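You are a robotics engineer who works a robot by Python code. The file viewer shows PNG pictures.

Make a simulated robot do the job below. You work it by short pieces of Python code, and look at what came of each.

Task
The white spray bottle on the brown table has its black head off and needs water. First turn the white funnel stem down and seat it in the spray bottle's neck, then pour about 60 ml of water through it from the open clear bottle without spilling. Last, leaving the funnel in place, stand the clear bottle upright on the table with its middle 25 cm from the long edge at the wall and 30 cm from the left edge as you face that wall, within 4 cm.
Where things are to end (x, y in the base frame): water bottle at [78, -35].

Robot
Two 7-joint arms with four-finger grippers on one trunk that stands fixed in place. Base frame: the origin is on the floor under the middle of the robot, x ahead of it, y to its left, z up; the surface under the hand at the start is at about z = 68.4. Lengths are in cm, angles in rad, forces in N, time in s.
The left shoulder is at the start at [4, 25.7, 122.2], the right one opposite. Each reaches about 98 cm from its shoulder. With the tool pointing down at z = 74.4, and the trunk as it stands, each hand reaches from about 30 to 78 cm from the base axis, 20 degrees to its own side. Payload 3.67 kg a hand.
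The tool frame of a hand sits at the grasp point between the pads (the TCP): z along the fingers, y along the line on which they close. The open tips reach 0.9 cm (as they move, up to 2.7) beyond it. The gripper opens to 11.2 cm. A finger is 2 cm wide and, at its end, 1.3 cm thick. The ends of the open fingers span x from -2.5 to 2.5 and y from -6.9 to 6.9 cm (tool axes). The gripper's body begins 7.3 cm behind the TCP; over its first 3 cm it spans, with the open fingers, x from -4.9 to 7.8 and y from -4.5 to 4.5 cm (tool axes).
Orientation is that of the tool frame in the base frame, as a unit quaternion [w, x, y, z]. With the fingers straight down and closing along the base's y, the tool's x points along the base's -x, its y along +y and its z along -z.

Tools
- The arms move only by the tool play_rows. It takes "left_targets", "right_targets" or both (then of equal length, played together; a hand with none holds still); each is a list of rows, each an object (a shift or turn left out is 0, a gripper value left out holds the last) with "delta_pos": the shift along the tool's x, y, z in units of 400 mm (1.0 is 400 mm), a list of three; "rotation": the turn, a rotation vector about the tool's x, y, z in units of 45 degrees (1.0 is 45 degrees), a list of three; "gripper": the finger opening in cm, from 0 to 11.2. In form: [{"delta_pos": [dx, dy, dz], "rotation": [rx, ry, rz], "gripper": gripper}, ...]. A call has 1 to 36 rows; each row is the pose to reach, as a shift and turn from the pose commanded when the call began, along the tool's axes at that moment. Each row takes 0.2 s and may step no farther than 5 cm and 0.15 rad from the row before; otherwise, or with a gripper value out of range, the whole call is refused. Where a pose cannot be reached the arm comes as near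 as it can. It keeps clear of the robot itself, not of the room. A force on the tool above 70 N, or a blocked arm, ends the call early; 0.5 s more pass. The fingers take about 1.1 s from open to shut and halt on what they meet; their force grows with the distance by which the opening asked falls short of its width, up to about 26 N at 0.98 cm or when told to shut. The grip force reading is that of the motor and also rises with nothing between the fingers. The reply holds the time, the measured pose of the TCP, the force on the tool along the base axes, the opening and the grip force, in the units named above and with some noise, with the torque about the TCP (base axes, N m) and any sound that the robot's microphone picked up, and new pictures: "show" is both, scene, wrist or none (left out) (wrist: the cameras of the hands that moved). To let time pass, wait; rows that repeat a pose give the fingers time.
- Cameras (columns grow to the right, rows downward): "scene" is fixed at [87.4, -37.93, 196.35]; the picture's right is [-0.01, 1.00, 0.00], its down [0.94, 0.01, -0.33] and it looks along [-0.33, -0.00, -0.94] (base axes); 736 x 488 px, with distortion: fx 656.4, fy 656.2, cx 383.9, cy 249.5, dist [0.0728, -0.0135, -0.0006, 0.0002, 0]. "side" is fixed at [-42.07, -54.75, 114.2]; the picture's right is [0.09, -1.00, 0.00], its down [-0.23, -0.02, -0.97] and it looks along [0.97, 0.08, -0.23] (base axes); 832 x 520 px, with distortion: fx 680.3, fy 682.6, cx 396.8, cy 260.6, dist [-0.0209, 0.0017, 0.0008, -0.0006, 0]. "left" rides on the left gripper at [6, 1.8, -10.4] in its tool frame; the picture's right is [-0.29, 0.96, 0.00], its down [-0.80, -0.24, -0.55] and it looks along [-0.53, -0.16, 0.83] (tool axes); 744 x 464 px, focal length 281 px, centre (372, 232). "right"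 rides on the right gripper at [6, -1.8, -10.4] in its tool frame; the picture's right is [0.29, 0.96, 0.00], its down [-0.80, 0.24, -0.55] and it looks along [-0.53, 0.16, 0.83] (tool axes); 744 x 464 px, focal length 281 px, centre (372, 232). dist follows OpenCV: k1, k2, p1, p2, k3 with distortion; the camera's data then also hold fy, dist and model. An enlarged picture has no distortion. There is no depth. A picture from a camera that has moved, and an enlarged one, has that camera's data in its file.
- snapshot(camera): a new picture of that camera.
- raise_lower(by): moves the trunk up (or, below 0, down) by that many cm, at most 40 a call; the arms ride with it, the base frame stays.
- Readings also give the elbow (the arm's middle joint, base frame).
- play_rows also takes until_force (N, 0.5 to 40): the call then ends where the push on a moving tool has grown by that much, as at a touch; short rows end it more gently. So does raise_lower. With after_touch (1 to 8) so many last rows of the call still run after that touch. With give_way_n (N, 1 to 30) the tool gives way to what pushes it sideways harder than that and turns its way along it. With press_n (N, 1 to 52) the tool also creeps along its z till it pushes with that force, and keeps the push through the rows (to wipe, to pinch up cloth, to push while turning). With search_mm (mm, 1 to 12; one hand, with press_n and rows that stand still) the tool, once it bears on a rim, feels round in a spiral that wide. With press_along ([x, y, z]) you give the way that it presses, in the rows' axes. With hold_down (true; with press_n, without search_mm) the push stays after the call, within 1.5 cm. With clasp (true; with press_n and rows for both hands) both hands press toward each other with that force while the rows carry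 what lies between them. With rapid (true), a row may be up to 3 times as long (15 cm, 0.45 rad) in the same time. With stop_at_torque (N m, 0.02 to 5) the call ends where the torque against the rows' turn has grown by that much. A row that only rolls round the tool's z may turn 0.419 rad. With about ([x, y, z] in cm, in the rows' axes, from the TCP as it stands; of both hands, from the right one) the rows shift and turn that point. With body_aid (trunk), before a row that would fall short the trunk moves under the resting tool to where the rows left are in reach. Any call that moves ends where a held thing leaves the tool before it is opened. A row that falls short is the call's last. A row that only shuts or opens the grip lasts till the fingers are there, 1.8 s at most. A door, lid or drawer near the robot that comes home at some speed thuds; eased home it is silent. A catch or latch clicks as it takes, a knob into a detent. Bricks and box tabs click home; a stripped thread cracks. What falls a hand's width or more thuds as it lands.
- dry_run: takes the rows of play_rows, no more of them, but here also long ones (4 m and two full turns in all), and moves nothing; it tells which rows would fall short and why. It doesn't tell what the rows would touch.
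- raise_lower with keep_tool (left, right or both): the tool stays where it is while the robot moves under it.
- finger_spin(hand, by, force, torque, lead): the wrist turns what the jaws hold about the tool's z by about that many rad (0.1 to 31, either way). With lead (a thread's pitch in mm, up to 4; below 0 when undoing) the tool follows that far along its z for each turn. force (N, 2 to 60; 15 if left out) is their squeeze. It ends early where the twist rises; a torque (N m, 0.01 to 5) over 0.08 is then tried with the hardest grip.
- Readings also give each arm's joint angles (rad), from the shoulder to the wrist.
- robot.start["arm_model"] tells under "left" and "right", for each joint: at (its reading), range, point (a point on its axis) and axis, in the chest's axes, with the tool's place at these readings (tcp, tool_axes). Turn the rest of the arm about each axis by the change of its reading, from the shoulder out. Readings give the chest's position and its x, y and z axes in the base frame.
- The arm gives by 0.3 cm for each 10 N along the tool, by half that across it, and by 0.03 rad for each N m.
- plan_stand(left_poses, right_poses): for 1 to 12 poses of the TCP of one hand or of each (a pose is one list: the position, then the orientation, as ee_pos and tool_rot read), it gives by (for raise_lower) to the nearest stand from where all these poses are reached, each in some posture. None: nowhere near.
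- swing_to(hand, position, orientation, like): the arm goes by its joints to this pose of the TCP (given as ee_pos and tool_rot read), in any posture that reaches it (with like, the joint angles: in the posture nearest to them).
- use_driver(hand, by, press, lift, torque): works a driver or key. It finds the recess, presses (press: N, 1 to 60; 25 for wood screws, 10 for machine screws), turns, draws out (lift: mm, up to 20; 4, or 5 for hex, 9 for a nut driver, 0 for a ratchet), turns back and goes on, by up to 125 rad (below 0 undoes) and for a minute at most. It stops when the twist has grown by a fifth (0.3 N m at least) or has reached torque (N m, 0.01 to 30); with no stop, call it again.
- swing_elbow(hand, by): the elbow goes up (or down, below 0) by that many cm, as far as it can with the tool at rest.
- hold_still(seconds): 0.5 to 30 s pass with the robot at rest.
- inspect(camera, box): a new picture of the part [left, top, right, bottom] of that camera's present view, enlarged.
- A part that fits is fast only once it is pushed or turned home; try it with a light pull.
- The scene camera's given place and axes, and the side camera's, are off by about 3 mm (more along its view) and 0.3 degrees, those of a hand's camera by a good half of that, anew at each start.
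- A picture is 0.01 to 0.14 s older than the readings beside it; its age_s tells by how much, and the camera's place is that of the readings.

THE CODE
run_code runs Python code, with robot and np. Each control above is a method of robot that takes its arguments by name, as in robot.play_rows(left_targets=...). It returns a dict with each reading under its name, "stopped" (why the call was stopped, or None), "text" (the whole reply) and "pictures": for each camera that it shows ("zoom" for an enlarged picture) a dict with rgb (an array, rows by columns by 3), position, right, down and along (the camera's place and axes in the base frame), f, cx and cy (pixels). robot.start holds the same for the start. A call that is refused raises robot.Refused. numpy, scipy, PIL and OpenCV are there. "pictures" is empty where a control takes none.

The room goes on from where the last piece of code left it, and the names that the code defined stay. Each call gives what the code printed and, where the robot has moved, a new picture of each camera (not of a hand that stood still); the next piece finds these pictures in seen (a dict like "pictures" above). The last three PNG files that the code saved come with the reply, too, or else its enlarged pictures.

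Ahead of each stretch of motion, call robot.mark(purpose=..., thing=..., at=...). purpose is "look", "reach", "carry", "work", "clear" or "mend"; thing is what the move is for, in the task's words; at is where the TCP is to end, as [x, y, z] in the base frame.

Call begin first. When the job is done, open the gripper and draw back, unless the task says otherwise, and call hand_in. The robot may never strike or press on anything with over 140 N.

Request:
begin()

```text
The code runs in /workdir/runs/start0.
t: 0.0
left_ee_pos: [50.75, -2.45, 116.6]
left_tool_rot: [-0.001, -0.001, 1.0, 0.002]
left_wrist_force: [-0.6, -0.2, 0.6]
left_torque: [0.02, 0.01, 0.01]
left_gripper_width: 11.2
left_gripper_force: 0.0
left_joint angles: [1.663, 0.319, -1.278, 1.62, 1.677, -1.887, 1.332]
left_elbow: [38.12, 33.63, 126.37]
right_ee_pos: [34.83, -36.95, 117.97]
right_tool_rot: [-0.001, 0.0, 1.0, 0.001]
right_wrist_force: [0.5, -0.1, -0.4]
right_torque: [0.01, -0.01, -0.02]
right_gripper_width: 11.21
right_gripper_force: 0.1
right_joint angles: [0.73, 1.56, -0.183, 2.292, -1.199, 1.976, -2.339]
right_elbow: [7.22, -61.03, 123.77]
trunk travel left (down, up): [-34.3, 17.1]
chest position: [0.53, -0.13, 122.09]
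chest axes: [[1.0, 0.0002, -0.0039], [-0.0002, 1.0, 0.0018], [0.0039, -0.0018, 1.0]]
at 0 s; pictures: scene, right, left, side
```

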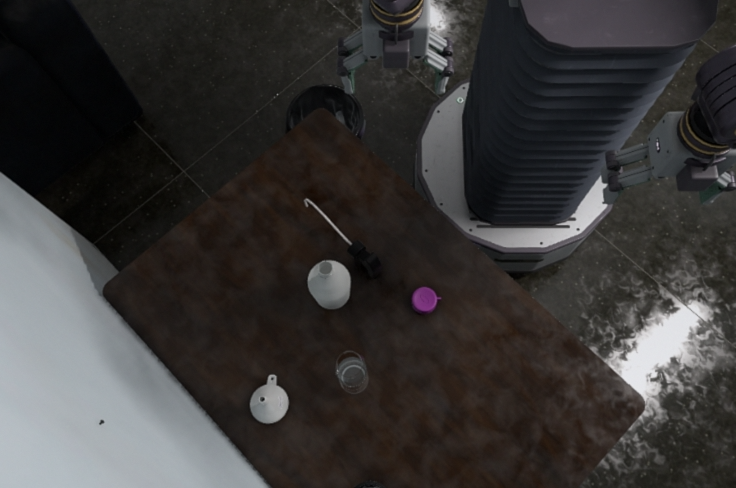

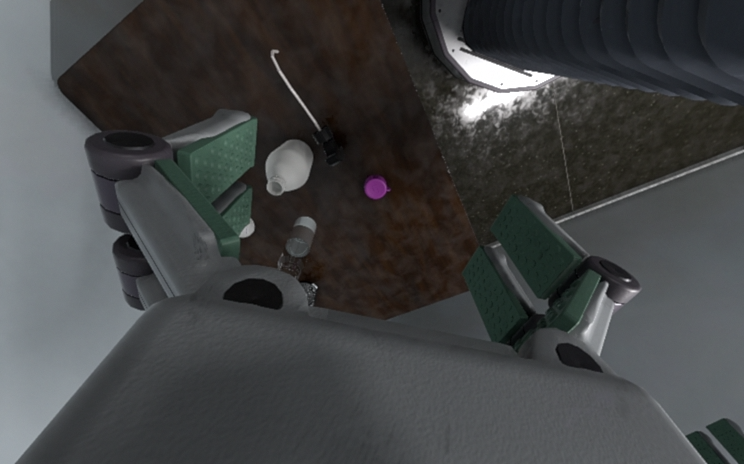

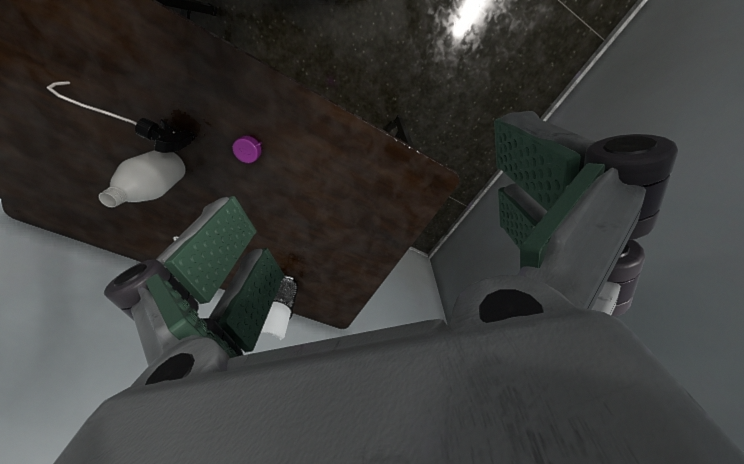

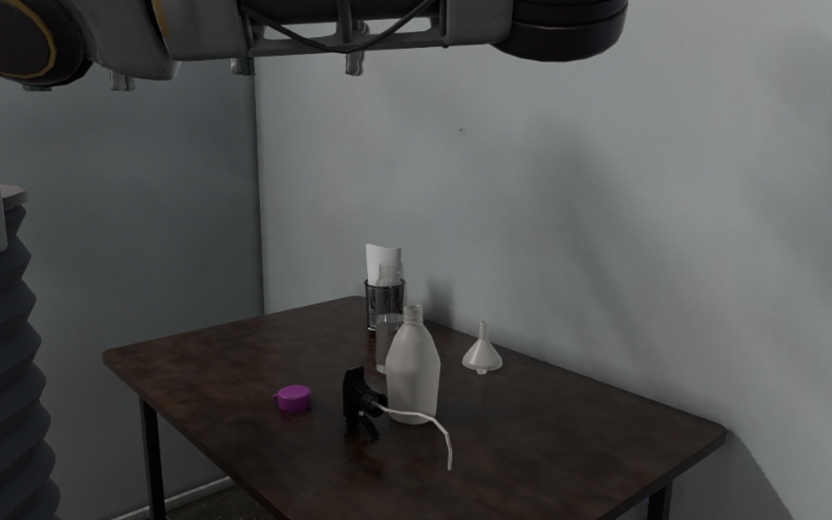

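```python
import json, pprint
for k,v in robot.start.items():
    if k=='pictures':
        for c,p in v.items():
            print(c,{a:(b if a!='rgb' else b.shape) for a,b in p.items()})
    elif k!='text': print(k, v)
z1=robot.inspect(camera='side',box=[330,230,530,440])
z2=robot.inspect(camera='side',box=[440,305,525,385])
z3=robot.inspect(camera='scene',box=[230,240,400,440])
print({a:(b if a!='rgb' else b.shape) for a,b in z1['pictures']['zoom'].items()})
print(z1['text'])
print([m for m in dir(robot) if not m.startswith('_')])
```

```text
stopped None
t 0.0
left_ee_pos [50.75, -2.45, 116.6]
left_tool_rot [-0.001, -0.001, 1.0, 0.002]
left_wrist_force [-0.6, -0.2, 0.6]
left_torque [0.02, 0.01, 0.01]
left_gripper_width 11.2
left_gripper_force 0.0
left_joint angles [1.663, 0.319, -1.278, 1.62, 1.677, -1.887, 1.332]
left_elbow [38.12, 33.63, 126.37]
right_ee_pos [34.83, -36.95, 117.97]
right_tool_rot [-0.001, 0.0, 1.0, 0.001]
right_wrist_force [0.5, -0.1, -0.4]
right_torque [0.01, -0.01, -0.02]
right_gripper_width 11.21
right_gripper_force 0.1
right_joint angles [0.73, 1.56, -0.183, 2.292, -1.199, 1.976, -2.339]
right_elbow [7.22, -61.03, 123.77]
trunk travel left (down, up) [-34.3, 17.1]
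chest position [0.53, -0.13, 122.09]
chest axes [[1.0, 0.0002, -0.0039], [-0.0002, 1.0, 0.0018], [0.0039, -0.0018, 1.0]]
scene {'position': array([ 87.4 , -37.93, 196.35]), 'right': array([-0.015 ,  0.9999,  0.    ]), 'down': array([ 0.9446,  0.0142, -0.328 ]), 'along': array([-0.3279, -0.0049, -0.9447]), 'f': 656.4, 'cx': 383.9, 'cy': 249.5, 'fy': 656.2, 'dist': array([ 0.0728, -0.0135, -0.0006,  0.0002,  0.    ]), 'model': 'radial', 'age_s': 0.103, 'rgb': (488, 736, 3)}
right {'position': array([ 28.85, -38.86, 128.43]), 'right': array([-2.880e-01,  9.576e-01, -3.000e-04]), 'down': array([0.7986, 0.2404, 0.5518]), 'along': array([ 0.5285,  0.1587, -0.834 ]), 'f': 280.9, 'cx': 372.0, 'cy': 232.0, 'age_s': 0.045, 'rgb': (464, 744, 3)}
left {'position': array([ 44.61,  -0.71, 127.08]), 'right': array([0.287 , 0.9579, 0.0027]), 'down': array([ 0.7983, -0.2408,  0.552 ]), 'along': array([ 0.5295, -0.1563, -0.8338]), 'f': 280.9, 'cx': 372.0, 'cy': 232.0, 'age_s': 0.013, 'rgb': (464, 744, 3)}
side {'position': array([-42.07, -54.75, 114.2 ]), 'right': array([ 0.0854, -0.9963,  0.    ]), 'down': array([-0.226 , -0.0194, -0.9739]), 'along': array([ 0.9704,  0.0832, -0.2268]), 'f': 680.3, 'cx': 396.8, 'cy': 260.6, 'fy': 682.6, 'dist': array([-0.0209,  0.0017,  0.0008, -0.0006,  0.    ]), 'model': 'radial', 'age_s': 0.046, 'rgb': (520, 832, 3)}
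arm_model {'left': {'at': [1.66312, 0.3194, -1.27671, 1.62001, 1.67761, -1.8867, 1.33221], 'range': [[-1.15192, 2.96706], [-0.40143, 2.56563], [-2.56563, 2.56563], [0.03491, 2.51327], [-2.86234, 2.86234], [-2.00713, 2.00713], [-3.00197, 3.00197]], 'point': [[3.53, 18.32, 0.07], [3.53, 25.87, 0.06], [13.49, 29.18, 1.02], [37.62, 33.97, 4.28], [43.58, 23.05, 8.64], [49.68, -2.01, 17.17], [49.71, -2.02, 11.67]], 'axis': [[0.0, -1.0, 0.0018], [-0.0961, 0.0017, 0.9954], [-0.945, -0.3142, -0.0907], [0.1825, -0.2768, -0.9434], [-0.2244, 0.9225, -0.3141], [-0.9713, -0.238, -0.005], [-0.0057, 0.0023, 1.0]], 'slides': [False, False, False, False, False, False, False], 'tcp': [49.81, -2.06, -4.98], 'tool_axes': [[-1.0, -0.0017, -0.0057], [-0.0017, 1.0, -0.0023], [0.0057, -0.0023, -1.0]]}, 'right': {'at': [0.72972, 1.56015, -0.18396, 2.29197, -1.19817, 1.97571, -2.33839], 'range': [[-1.15192, 2.96706], [-0.40143, 2.56563], [-2.56563, 2.56563], [0.03491, 2.51327], [-2.86234, 2.86234], [-2.00713, 2.00713], [-3.00197, 3.00197]], 'point': [[3.53, -17.89, 0.14], [3.53, -25.44, 0.15], [3.6, -35.98, 0.09], [6.54, -60.58, 1.62], [16.5, -54.53, 7.79], [33.77, -36.53, 18.56], [33.81, -36.55, 13.06]], 'axis': [[0.0, -1.0, 0.0018], [-0.7428, -0.0012, -0.6695], [0.0072, -1.0, -0.0062], [-0.5223, -0.009, 0.8527], [0.6357, 0.6624, 0.3964], [-0.7196, 0.6944, -0.0065], [0.0066, -0.0025, -1.0]], 'slides': [False, False, False, False, False, False, False], 'tcp': [33.92, -36.59, -3.59], 'tool_axes': [[-1.0, 0.0, -0.0066], [0.0, 1.0, -0.0025], [0.0066, -0.0025, -1.0]]}}
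{'position': array([-42.07, -54.75, 114.2 ]), 'right': array([ 0.0854, -0.9963,  0.    ]), 'down': array([-0.226 , -0.0194, -0.9739]), 'along': array([ 0.9704,  0.0832, -0.2268]), 'f': 1682.2, 'cx': 333.5, 'cy': 75.4, 'age_s': 0.046, 'rgb': (518, 832, 3)}
2.47 times; it has an f, cx and cy of its own
['Refused', 'start']
at 0 s; pictures: 002_zoom.png, 003_zoom.png, 004_zoom.png
```

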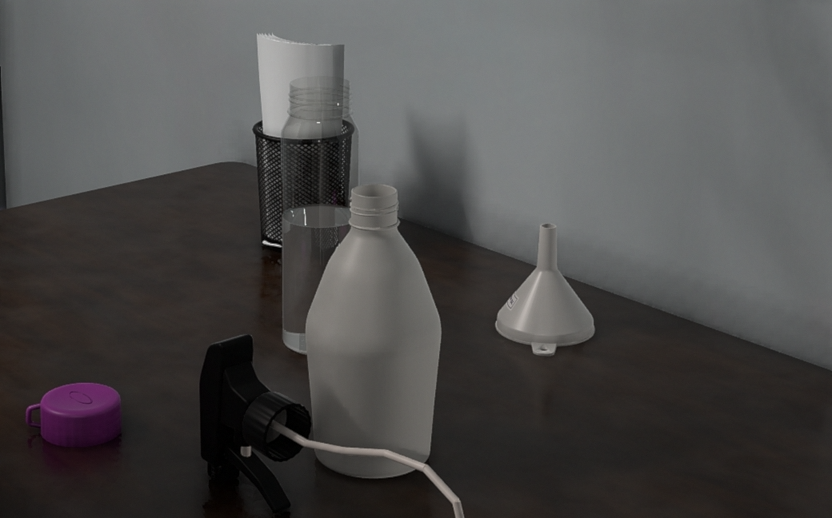

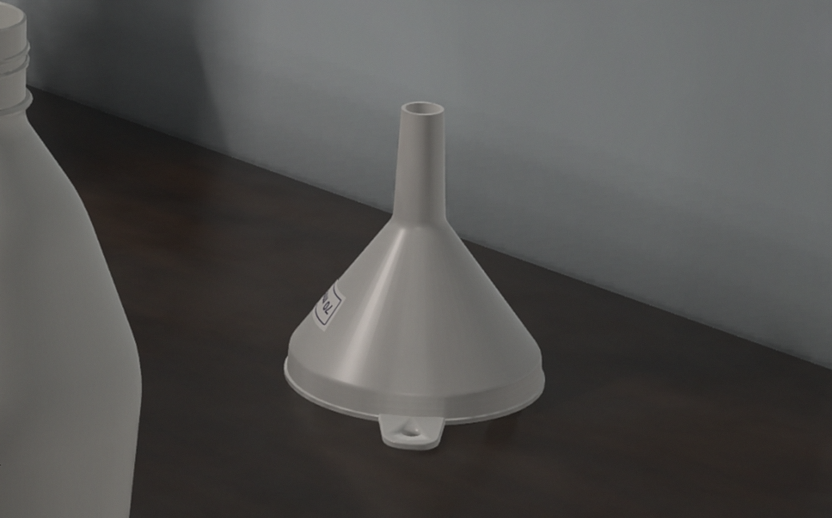

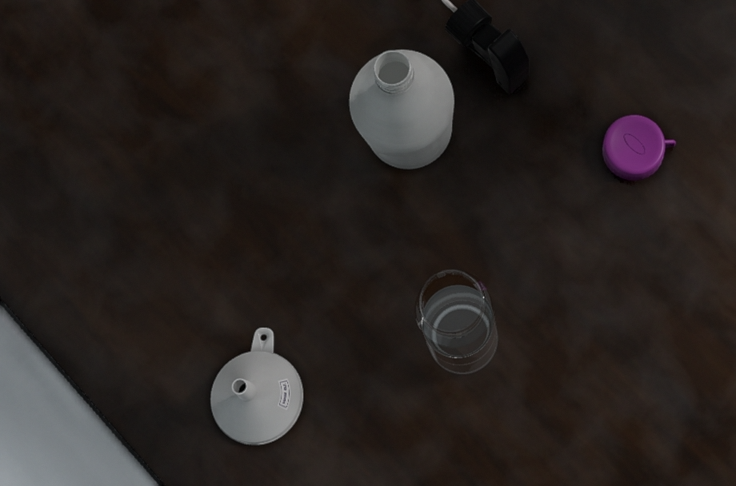

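```python
import cv2
from PIL import Image, ImageDraw
from scipy.spatial.transform import Rotation as Rot, Slerp
from scipy.optimize import least_squares
def ray(p,u,v):
    fy=p.get('fy',p['f'])
    if 'dist' in p:
        K=np.array([[p['f'],0,p['cx']],[0,fy,p['cy']],[0,0,1.]])
        x,y=cv2.undistortPoints(np.array([[[u,v]]],float),K,np.array(p['dist'],float))[0,0]
    else: x,y=(u-p['cx'])/p['f'],(v-p['cy'])/fy
    d=np.array(p['along'])+x*np.array(p['right'])+y*np.array(p['down'])
    return np.array(p['position'],float),d/np.linalg.norm(d)
def proj(p,X):
    X=np.atleast_2d(X)-np.array(p['position']); z=X@p['along']; x=X@p['right']/z; y=X@p['down']/z
    if 'dist' in p:
        k1,k2,p1,p2,k3=p['dist']; r2=x*x+y*y; s=1+k1*r2+k2*r2*r2
        x,y=x*s+2*p1*x*y+p2*(r2+2*x*x), y*s+p1*(r2+2*y*y)+2*p2*x*y
    return np.c_[p['f']*x+p['cx'],p.get('fy',p['f'])*y+p['cy']]
def onz(p,u,v,z):
    o,d=ray(p,u,v); return o+d*(z-o[2])/d[2]
def tri(*obs):
    A=np.zeros((3,3));b=np.zeros(3);R=[]
    for p,u,v in obs:
        o,d=ray(p,u,v);M=np.eye(3)-np.outer(d,d);A+=M;b+=M@o;R.append((M,o))
    X=np.linalg.solve(A,b);return X,[round(float(np.linalg.norm(M@(X-o))),2) for M,o in R]
def zoom(cam,box): return robot.inspect(camera=cam,box=[int(round(b)) for b in box])['pictures']['zoom']
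def save(p,name,g=0.6,s=1,curves=(),gain=1.0):
    im=(255*np.clip(gain*p['rgb']/255.,0,1)**g).astype(np.uint8)
    im=Image.fromarray(im)
    if s!=1: im=im.resize((int(im.width*s),int(im.height*s)),Image.LANCZOS)
    d=ImageDraw.Draw(im)
    for c in curves:
        uv=(proj(p,c))*s
        for u,v in uv: d.ellipse([u-.7,v-.7,u+.7,v+.7],fill=(255,0,0))
    im.save(name)
np.set_printoptions(precision=3,suppress=True,linewidth=160)
Z1,Z2,Z3=[z['pictures']['zoom'] for z in (z1,z2,z3)]
sdTop=zoom('side',[360,252,440,336]); save(sdTop,'a.png',gain=1.4)
sdBot=zoom('side',[360,300,440,384]); save(sdBot,'b.png',gain=1.4)
scW=zoom('scene',[312,335,392,415]); save(scW,'c.png',gain=2)
```

```text
at 0 s; pictures: a.png, b.png, c.png
```

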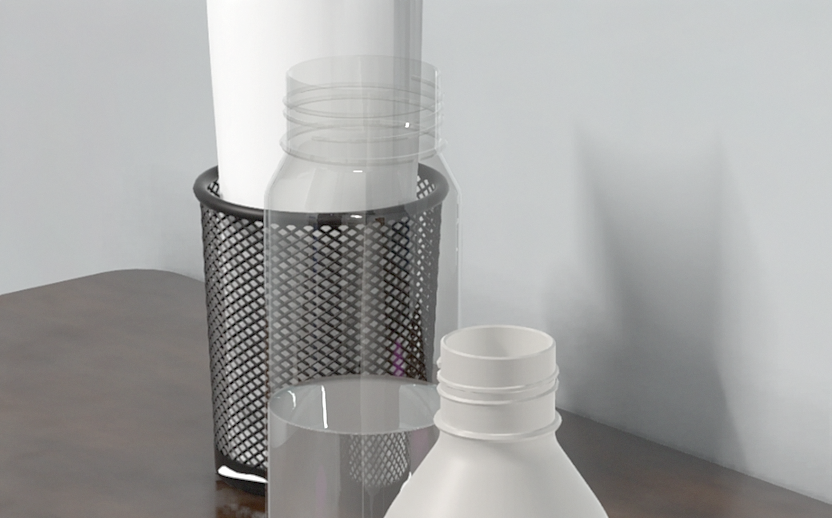

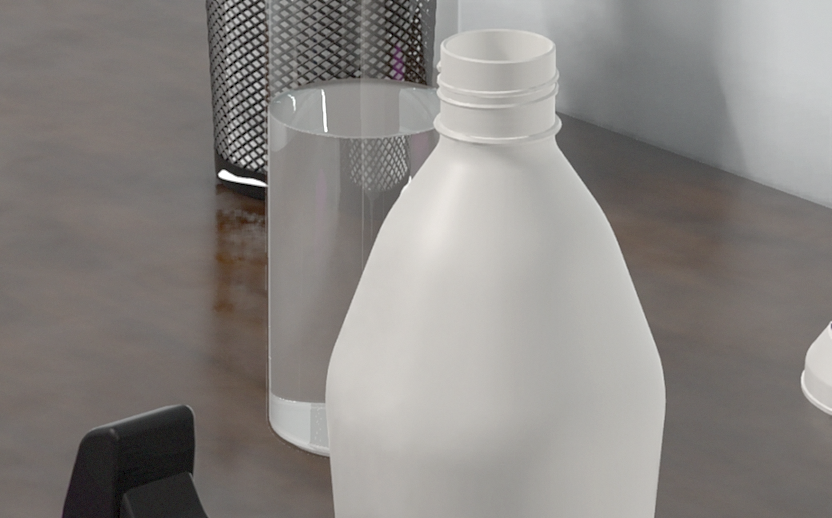

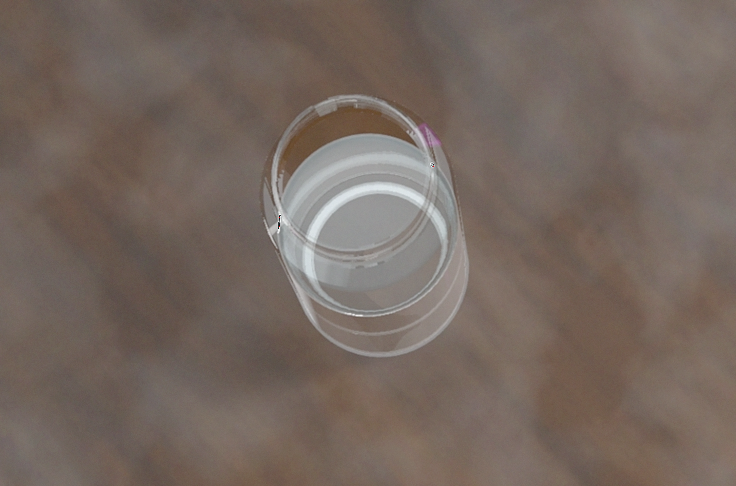

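```python
scF=zoom('scene',[230,358,310,438]); save(scF,'a.png',gain=1.2,g=.8)
scS=zoom('scene',[290,244,370,324]); save(scS,'b.png',gain=1.2,g=.8)
rW=zoom('right',[220,125,360,315]); save(rW,'c.png',gain=1.3,s=1.5)
```

```text
at 0 s; pictures: a.png, b.png, c.png
```

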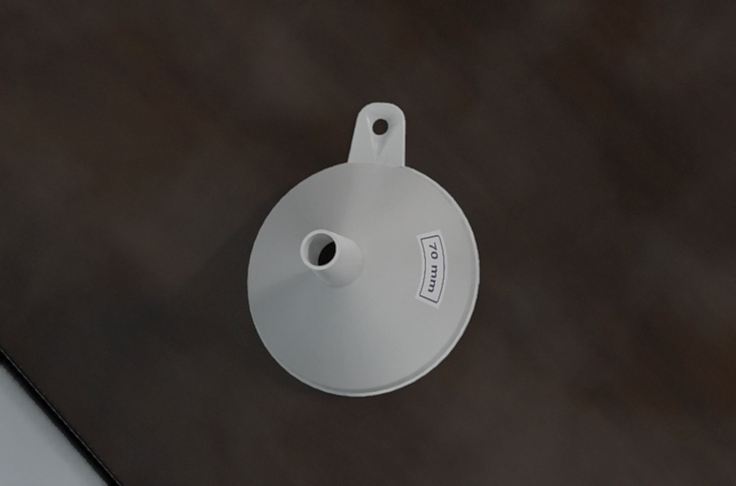

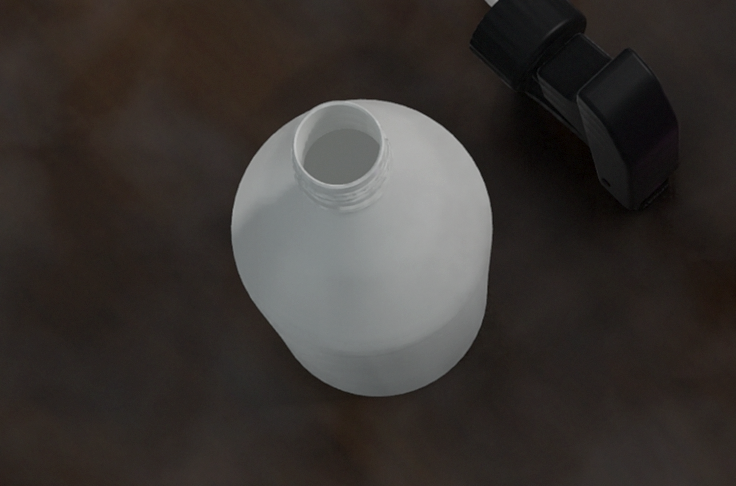

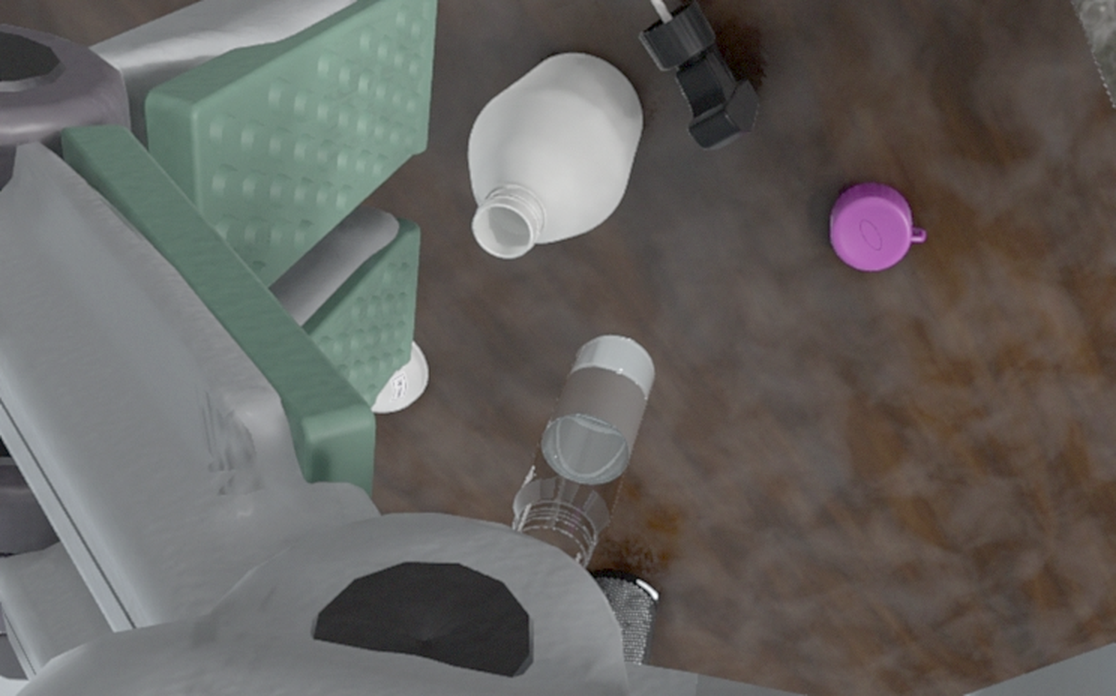

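```python
P0=robot.start['pictures']
lS=zoom('left',[85,140,205,215]); save(lS,'a.png',gain=1.3)
rS=zoom('right',[240,135,340,205]); save(rS,'b.png',gain=1.1,g=.8)
rW2=zoom('right',[260,208,340,286]); save(rW2,'c.png',gain=1.5,s=1.5)
print('spray neck',tri((sdTop,498,343),(scS,339,144)),tri((sdTop,498,343),(scS,339,144),(rW,504/1.5,229/1.5)))
print('water neck',tri((sdTop,363,73),(scW,353,174)))
print('water level',tri((sdTop,364,405),(scW,368,224)))
print('stem tip',tri((Z2,422.5,108),(scF,319.5,250)))
print('rim',tri((Z2,414.5,376),(scF,363.5,279)))
print('tab hole',tri((Z2,410.5,432),(scF,380,126.5)))
def sz(p,X,px): return px*((np.array(X)-p['position'])@p['along'])/p['f']
for n,p in P0.items(): pass
print('corners',[onz(P0['scene'],u,v,68.4) for u,v in [(321,107),(100,290),(648,405),(272,487),(580,487)]])
print('corners side',[onz(P0['side'],u,v,68.4) for u,v in [(100,352),(355,295),(730,430)]])
print('cap',tri((Z1,80,398),(Z3,633,144),(rW,870/1.5,233/1.5)))
```

```text
spray neck (array([ 52.394, -48.952,  85.178]), [0.1, 0.1]) (array([ 52.409, -48.866,  85.15 ]), [0.18, 0.03, 0.18])
water neck (array([ 69.673, -44.063,  87.491]), [0.2, 0.2])
water level (array([ 69.58 , -44.089,  77.994]), [0.19, 0.19])
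stem tip (array([ 74.308, -60.096,  76.151]), [0.19, 0.19])
rim (array([ 74.323, -60.094,  68.326]), [0.2, 0.2])
tab hole (array([ 69.64 , -59.839,  68.577]), [0.17, 0.17])
corners [array([  9.689, -53.07 ,  68.4  ]), array([ 52.409, -95.1  ,  68.4  ]), array([73.228, 11.536, 68.4  ]), array([ 88.968, -58.229,  68.4  ]), array([87.972, -2.436, 68.4  ])]
corners side [array([73.572, 11.443, 68.4  ]), array([116.272, -30.938,  68.4  ]), array([ 51.138, -95.006,  68.4  ])]
cap (array([ 54.045, -30.576,  70.74 ]), [0.04, 0.03, 0.03])
at 0 s; pictures: a.png, b.png, c.png
```

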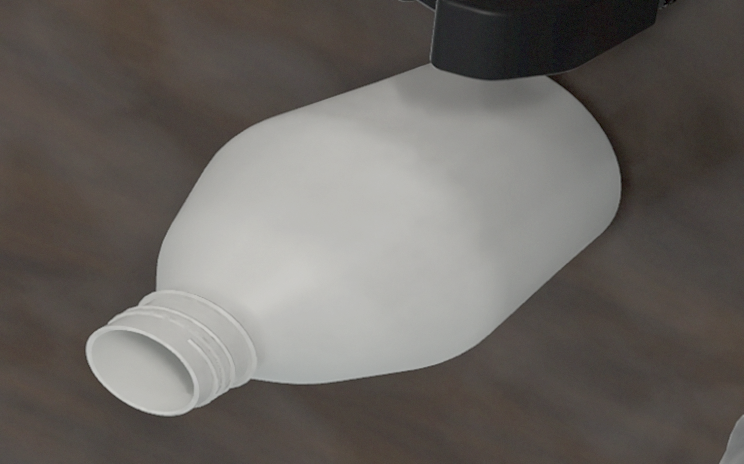

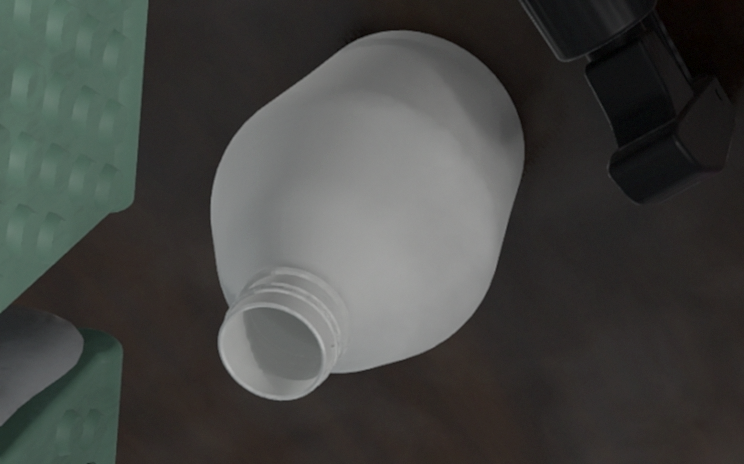

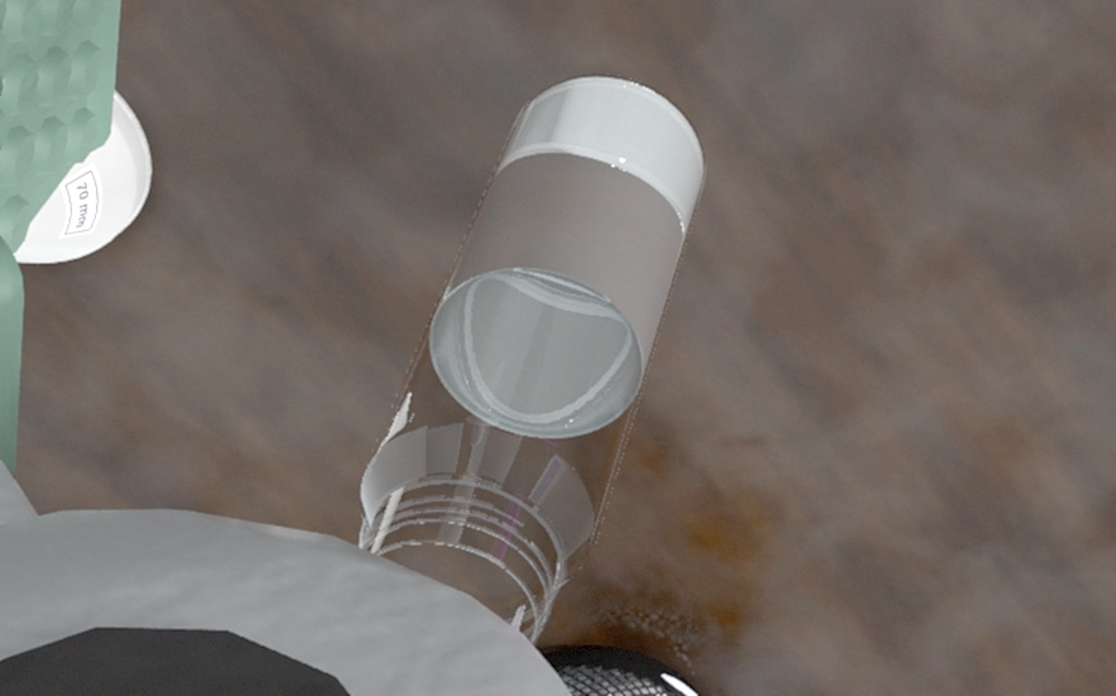

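```python
obs=[(sdTop,498,343),(scS,339,144),(rS,274,351.5),(lS,142.5,370.5)]
N,e=tri(*obs); print(N,e)
for p,u,v in obs:
    o,d=ray(p,u,v); print((N-o)-d*((N-o)@d))
print('hand only',tri(*obs[2:]))
print('spray neck dia',sz(sdTop,N,114),sz(scS,N,88),'inner',sz(scS,N,79), 'body',sz(sdBot,[52.4,-48.9,77],340))
W=np.array([69.6,-44.08,68.4]); F=np.array([74.32,-60.1,68.33])
print('water dia',sz(sdTop,W+[0,0,14],196),'neck',sz(sdTop,W+[0,0,19],153),sz(scW,W+[0,0,19],158),'level',sz(scW,W+[0,0,9.6],181))
print('level with right',tri((sdTop,364,405),(scW,368,224),(rW2,536/1.5,353/1.5)))
# profile from a side silhouette: closest approach of ray to the vertical axis
def prof(p,pts,C):
    out=[]
    for u,v in pts:
        o,d=ray(p,u,v); t=((C-o)[:2]@d[:2])/(d[:2]@d[:2]); X=o+t*d
        out.append((round(float(np.cross(np.r_[d[:2]/np.linalg.norm(d[:2]),0],np.r_[(X-C)[:2],0])[2]),2),round(float(X[2]-68.35),2)))
    return out
print('funnel L',prof(Z2,[(401,108),(393,212),(386,225),(291,340),(288,350),(287,362),(284.5,372)],F))
print('funnel R',prof(Z2,[(444,109),(446,216),(452,229),(539,346),(542,357),(543,369),(545,379)],F))
print('bottle L',prof(sdTop,[(286,73),(286,150),(272,178),(265,200),(264,215),(268,405)],W),prof(sdBot,[(269,418)],W))
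print('bottle R',prof(sdTop,[(440,73),(441,150),(454,178),(460,200),(461,215),(460,320)],W))
def circ(c,r,n=[0,0,1],k=60):
    n=np.array(n,float);n/=np.linalg.norm(n);a=np.cross(n,[1,0.01,0]);a/=np.linalg.norm(a);b=np.cross(n,a)
    t=np.linspace(0,2*np.pi,k,endpoint=False);return np.array(c)+r*(np.outer(np.cos(t),a)+np.outer(np.sin(t),b))
save(Z2,'a.png',curves=[circ(F,3.6),circ(F+[0,0,.9],3.5),circ(F+[0,0,4.7],.75),circ(F+[0,0,7.8],.6)],s=1.5)
save(sdTop,'b.png',curves=[circ(W+[0,0,19.1],2.15),circ(W+[0,0,9.6],2.7),circ(W+[0,0,15.3],2.8)],s=1.5)
print('holder',tri((Z1,303,128),(P0['left'],284,303)), onz(Z1,303,245,68.4))
```

```text
[ 52.464 -48.846  85.12 ] [0.2, 0.09, 0.16, 0.08]
[-0.024  0.198 -0.038]
[ 0.086  0.012 -0.028]
[-0.049 -0.157  0.009]
[-0.013 -0.053  0.058]
hand only (array([ 52.465, -48.669,  85.179]), [0.01, 0.01])
spray neck dia 2.676152701569997 2.5686553050660526 inner 2.3059519215933877 body 8.124831964272989
water dia 5.422489059077844 neck 4.1916465439342465 4.277067744905321 level 5.299617308218666
level with right (array([ 69.59 , -44.057,  77.993]), [0.22, 0.16, 0.06])
funnel L [(0.4, 7.81), (0.54, 4.79), (0.72, 4.41), (3.25, 0.94), (3.33, 0.64), (3.35, 0.28), (3.41, -0.01)]
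funnel R [(-0.77, 7.83), (-0.91, 4.75), (-1.09, 4.38), (-3.58, 1.12), (-3.67, 0.8), (-3.71, 0.45), (-3.77, 0.16)]
bottle L [(1.92, 19.18), (1.94, 17.0), (2.33, 16.21), (2.52, 15.59), (2.55, 15.16), (2.48, 9.67)] [(2.52, 0.48)]
bottle R [(-2.29, 19.17), (-2.33, 17.0), (-2.69, 16.2), (-2.85, 15.58), (-2.88, 15.15), (-2.87, 12.13)]
holder (array([ 92.119, -39.686,  77.11 ]), [1.52, 1.52]) [ 91.257 -40.755  68.4  ]
at 0 s; pictures: a.png, b.png
```

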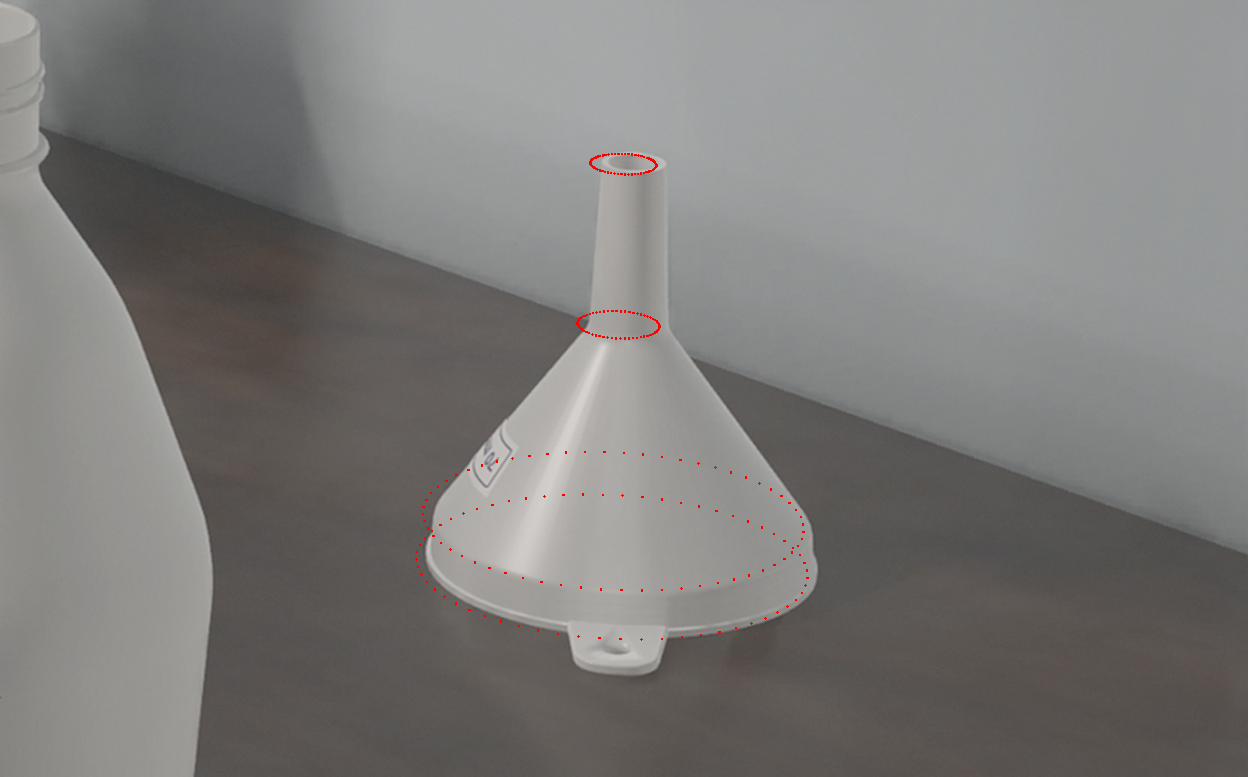

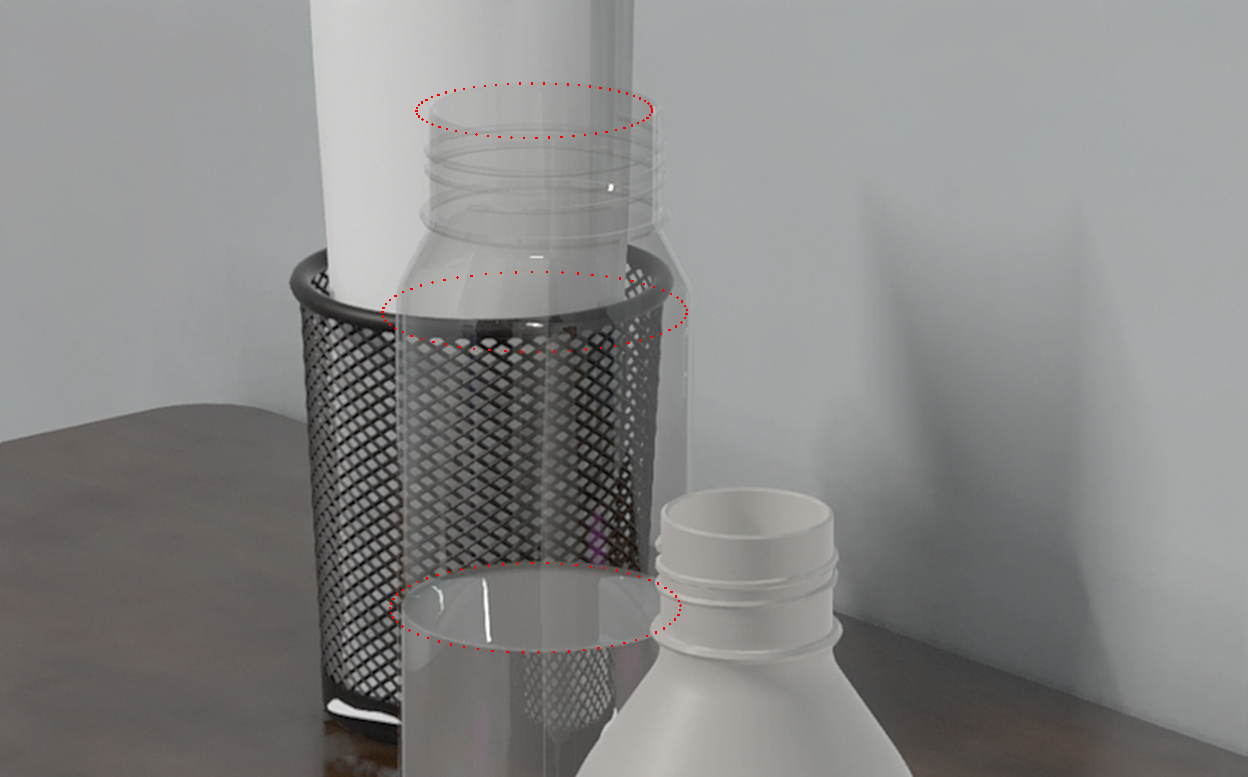

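```python
g1=zoom('scene',[325,0,465,100]); save(g1,'a.png',gain=1.3,s=1.6)
g2=zoom('scene',[595,85,736,215]); save(g2,'b.png',gain=1.3,s=1.6)
g3=zoom('side',[320,355,470,480]); save(g3,'c.png',gain=1.6,s=1.3)
print(robot.inspect(camera='scene',box=[300,440,440,488]).keys())
```

```text
dict_keys(['stopped', 'text', '5.29 times; it has an f, cx and cy of its own', 'pictures'])
at 0 s; pictures: a.png, b.png, c.png
```

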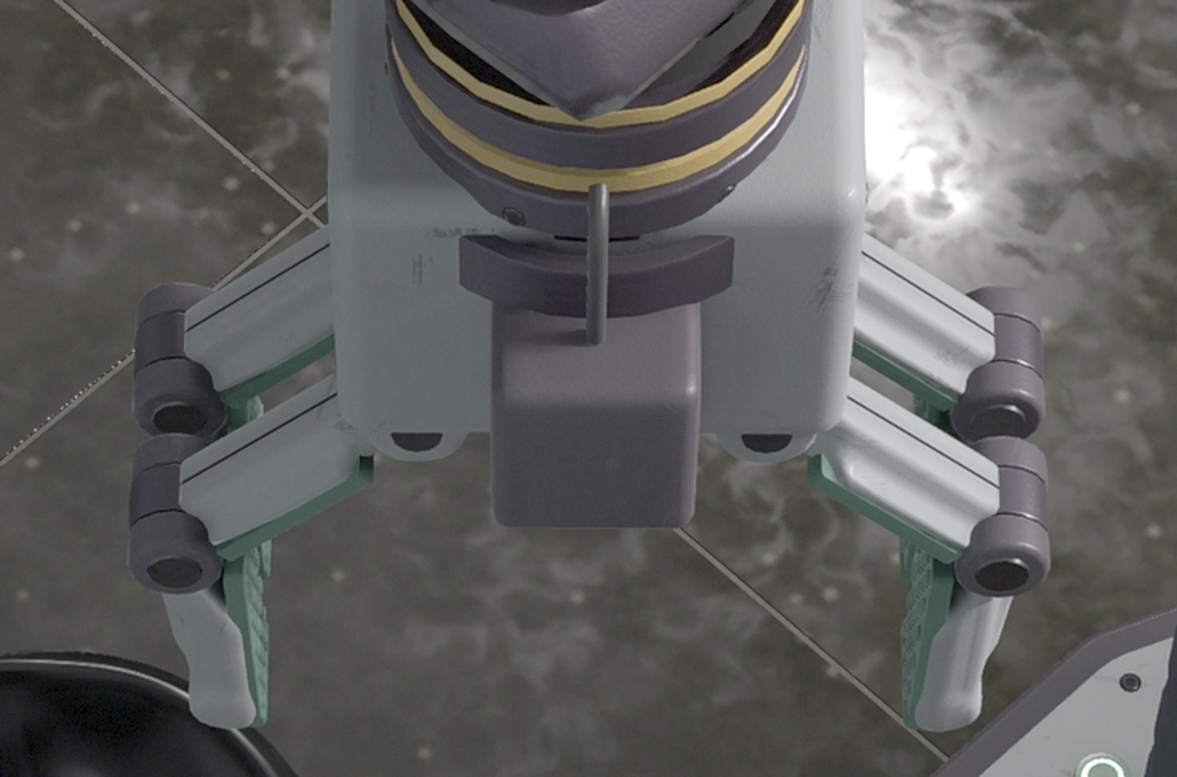

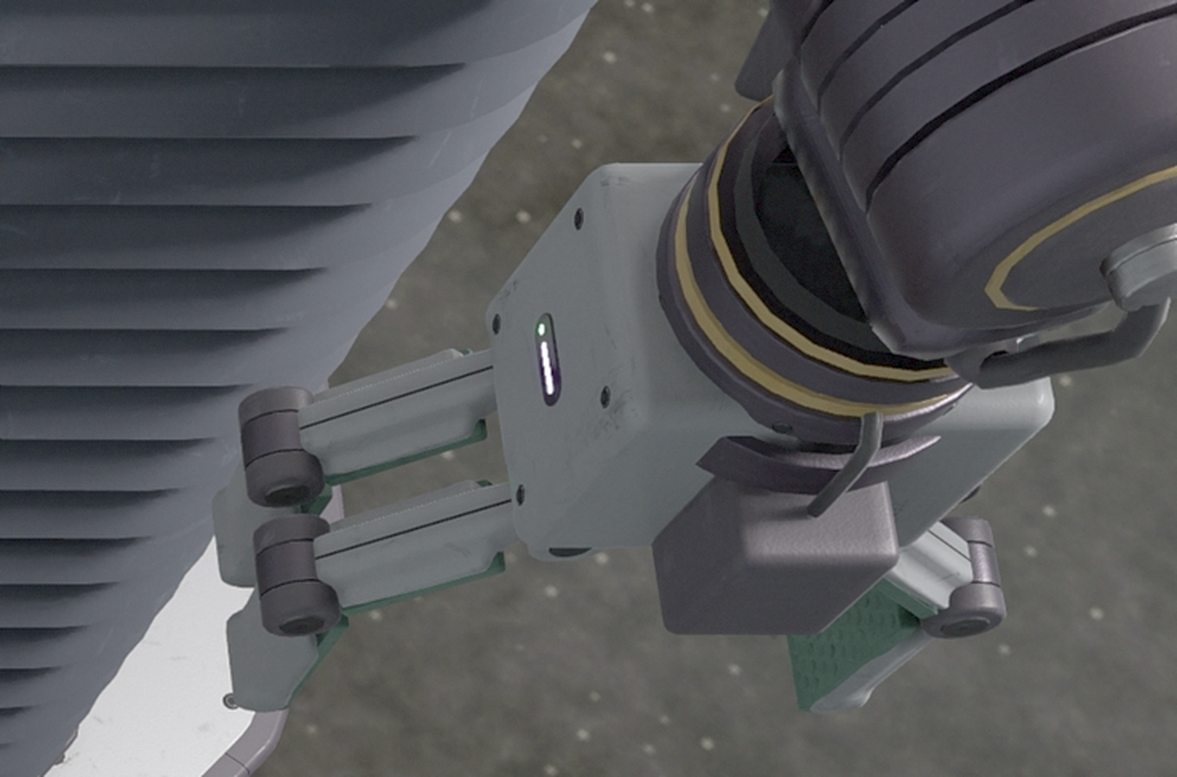

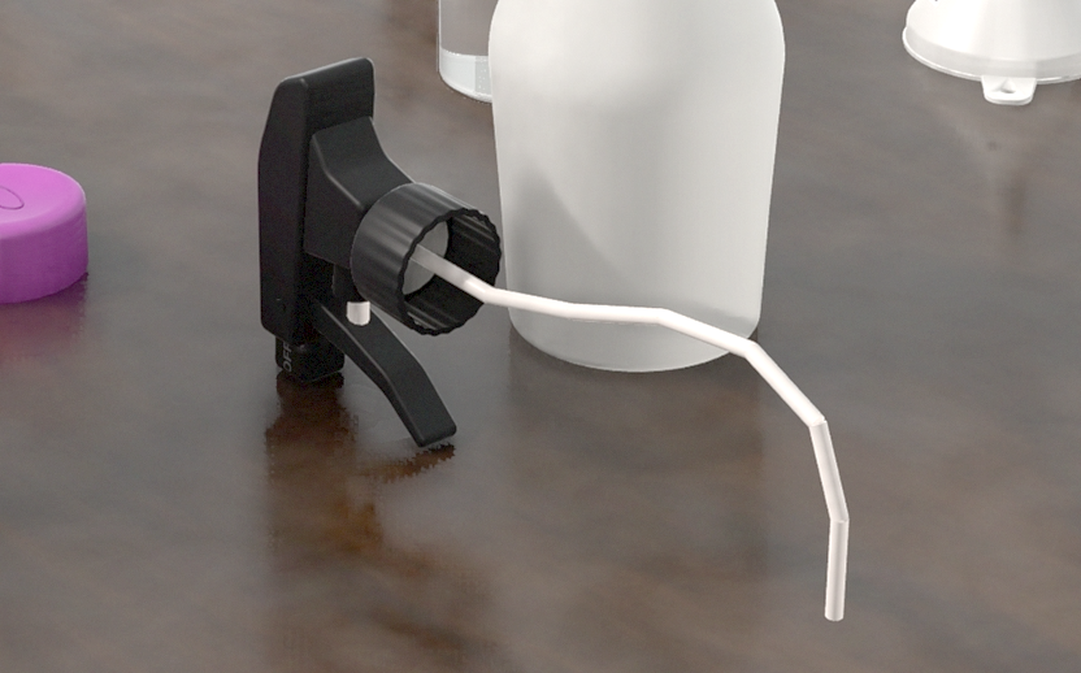

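```python
save(P0['right'],'a.png',s=2,g=.7); save(P0['left'],'b.png',s=2,g=.7)
g4=zoom('scene',[60,170,460,488]); save(g4,'c.png',gain=1.5,s=1.6)
```

```text
at 0 s; pictures: a.png, b.png, c.png
```

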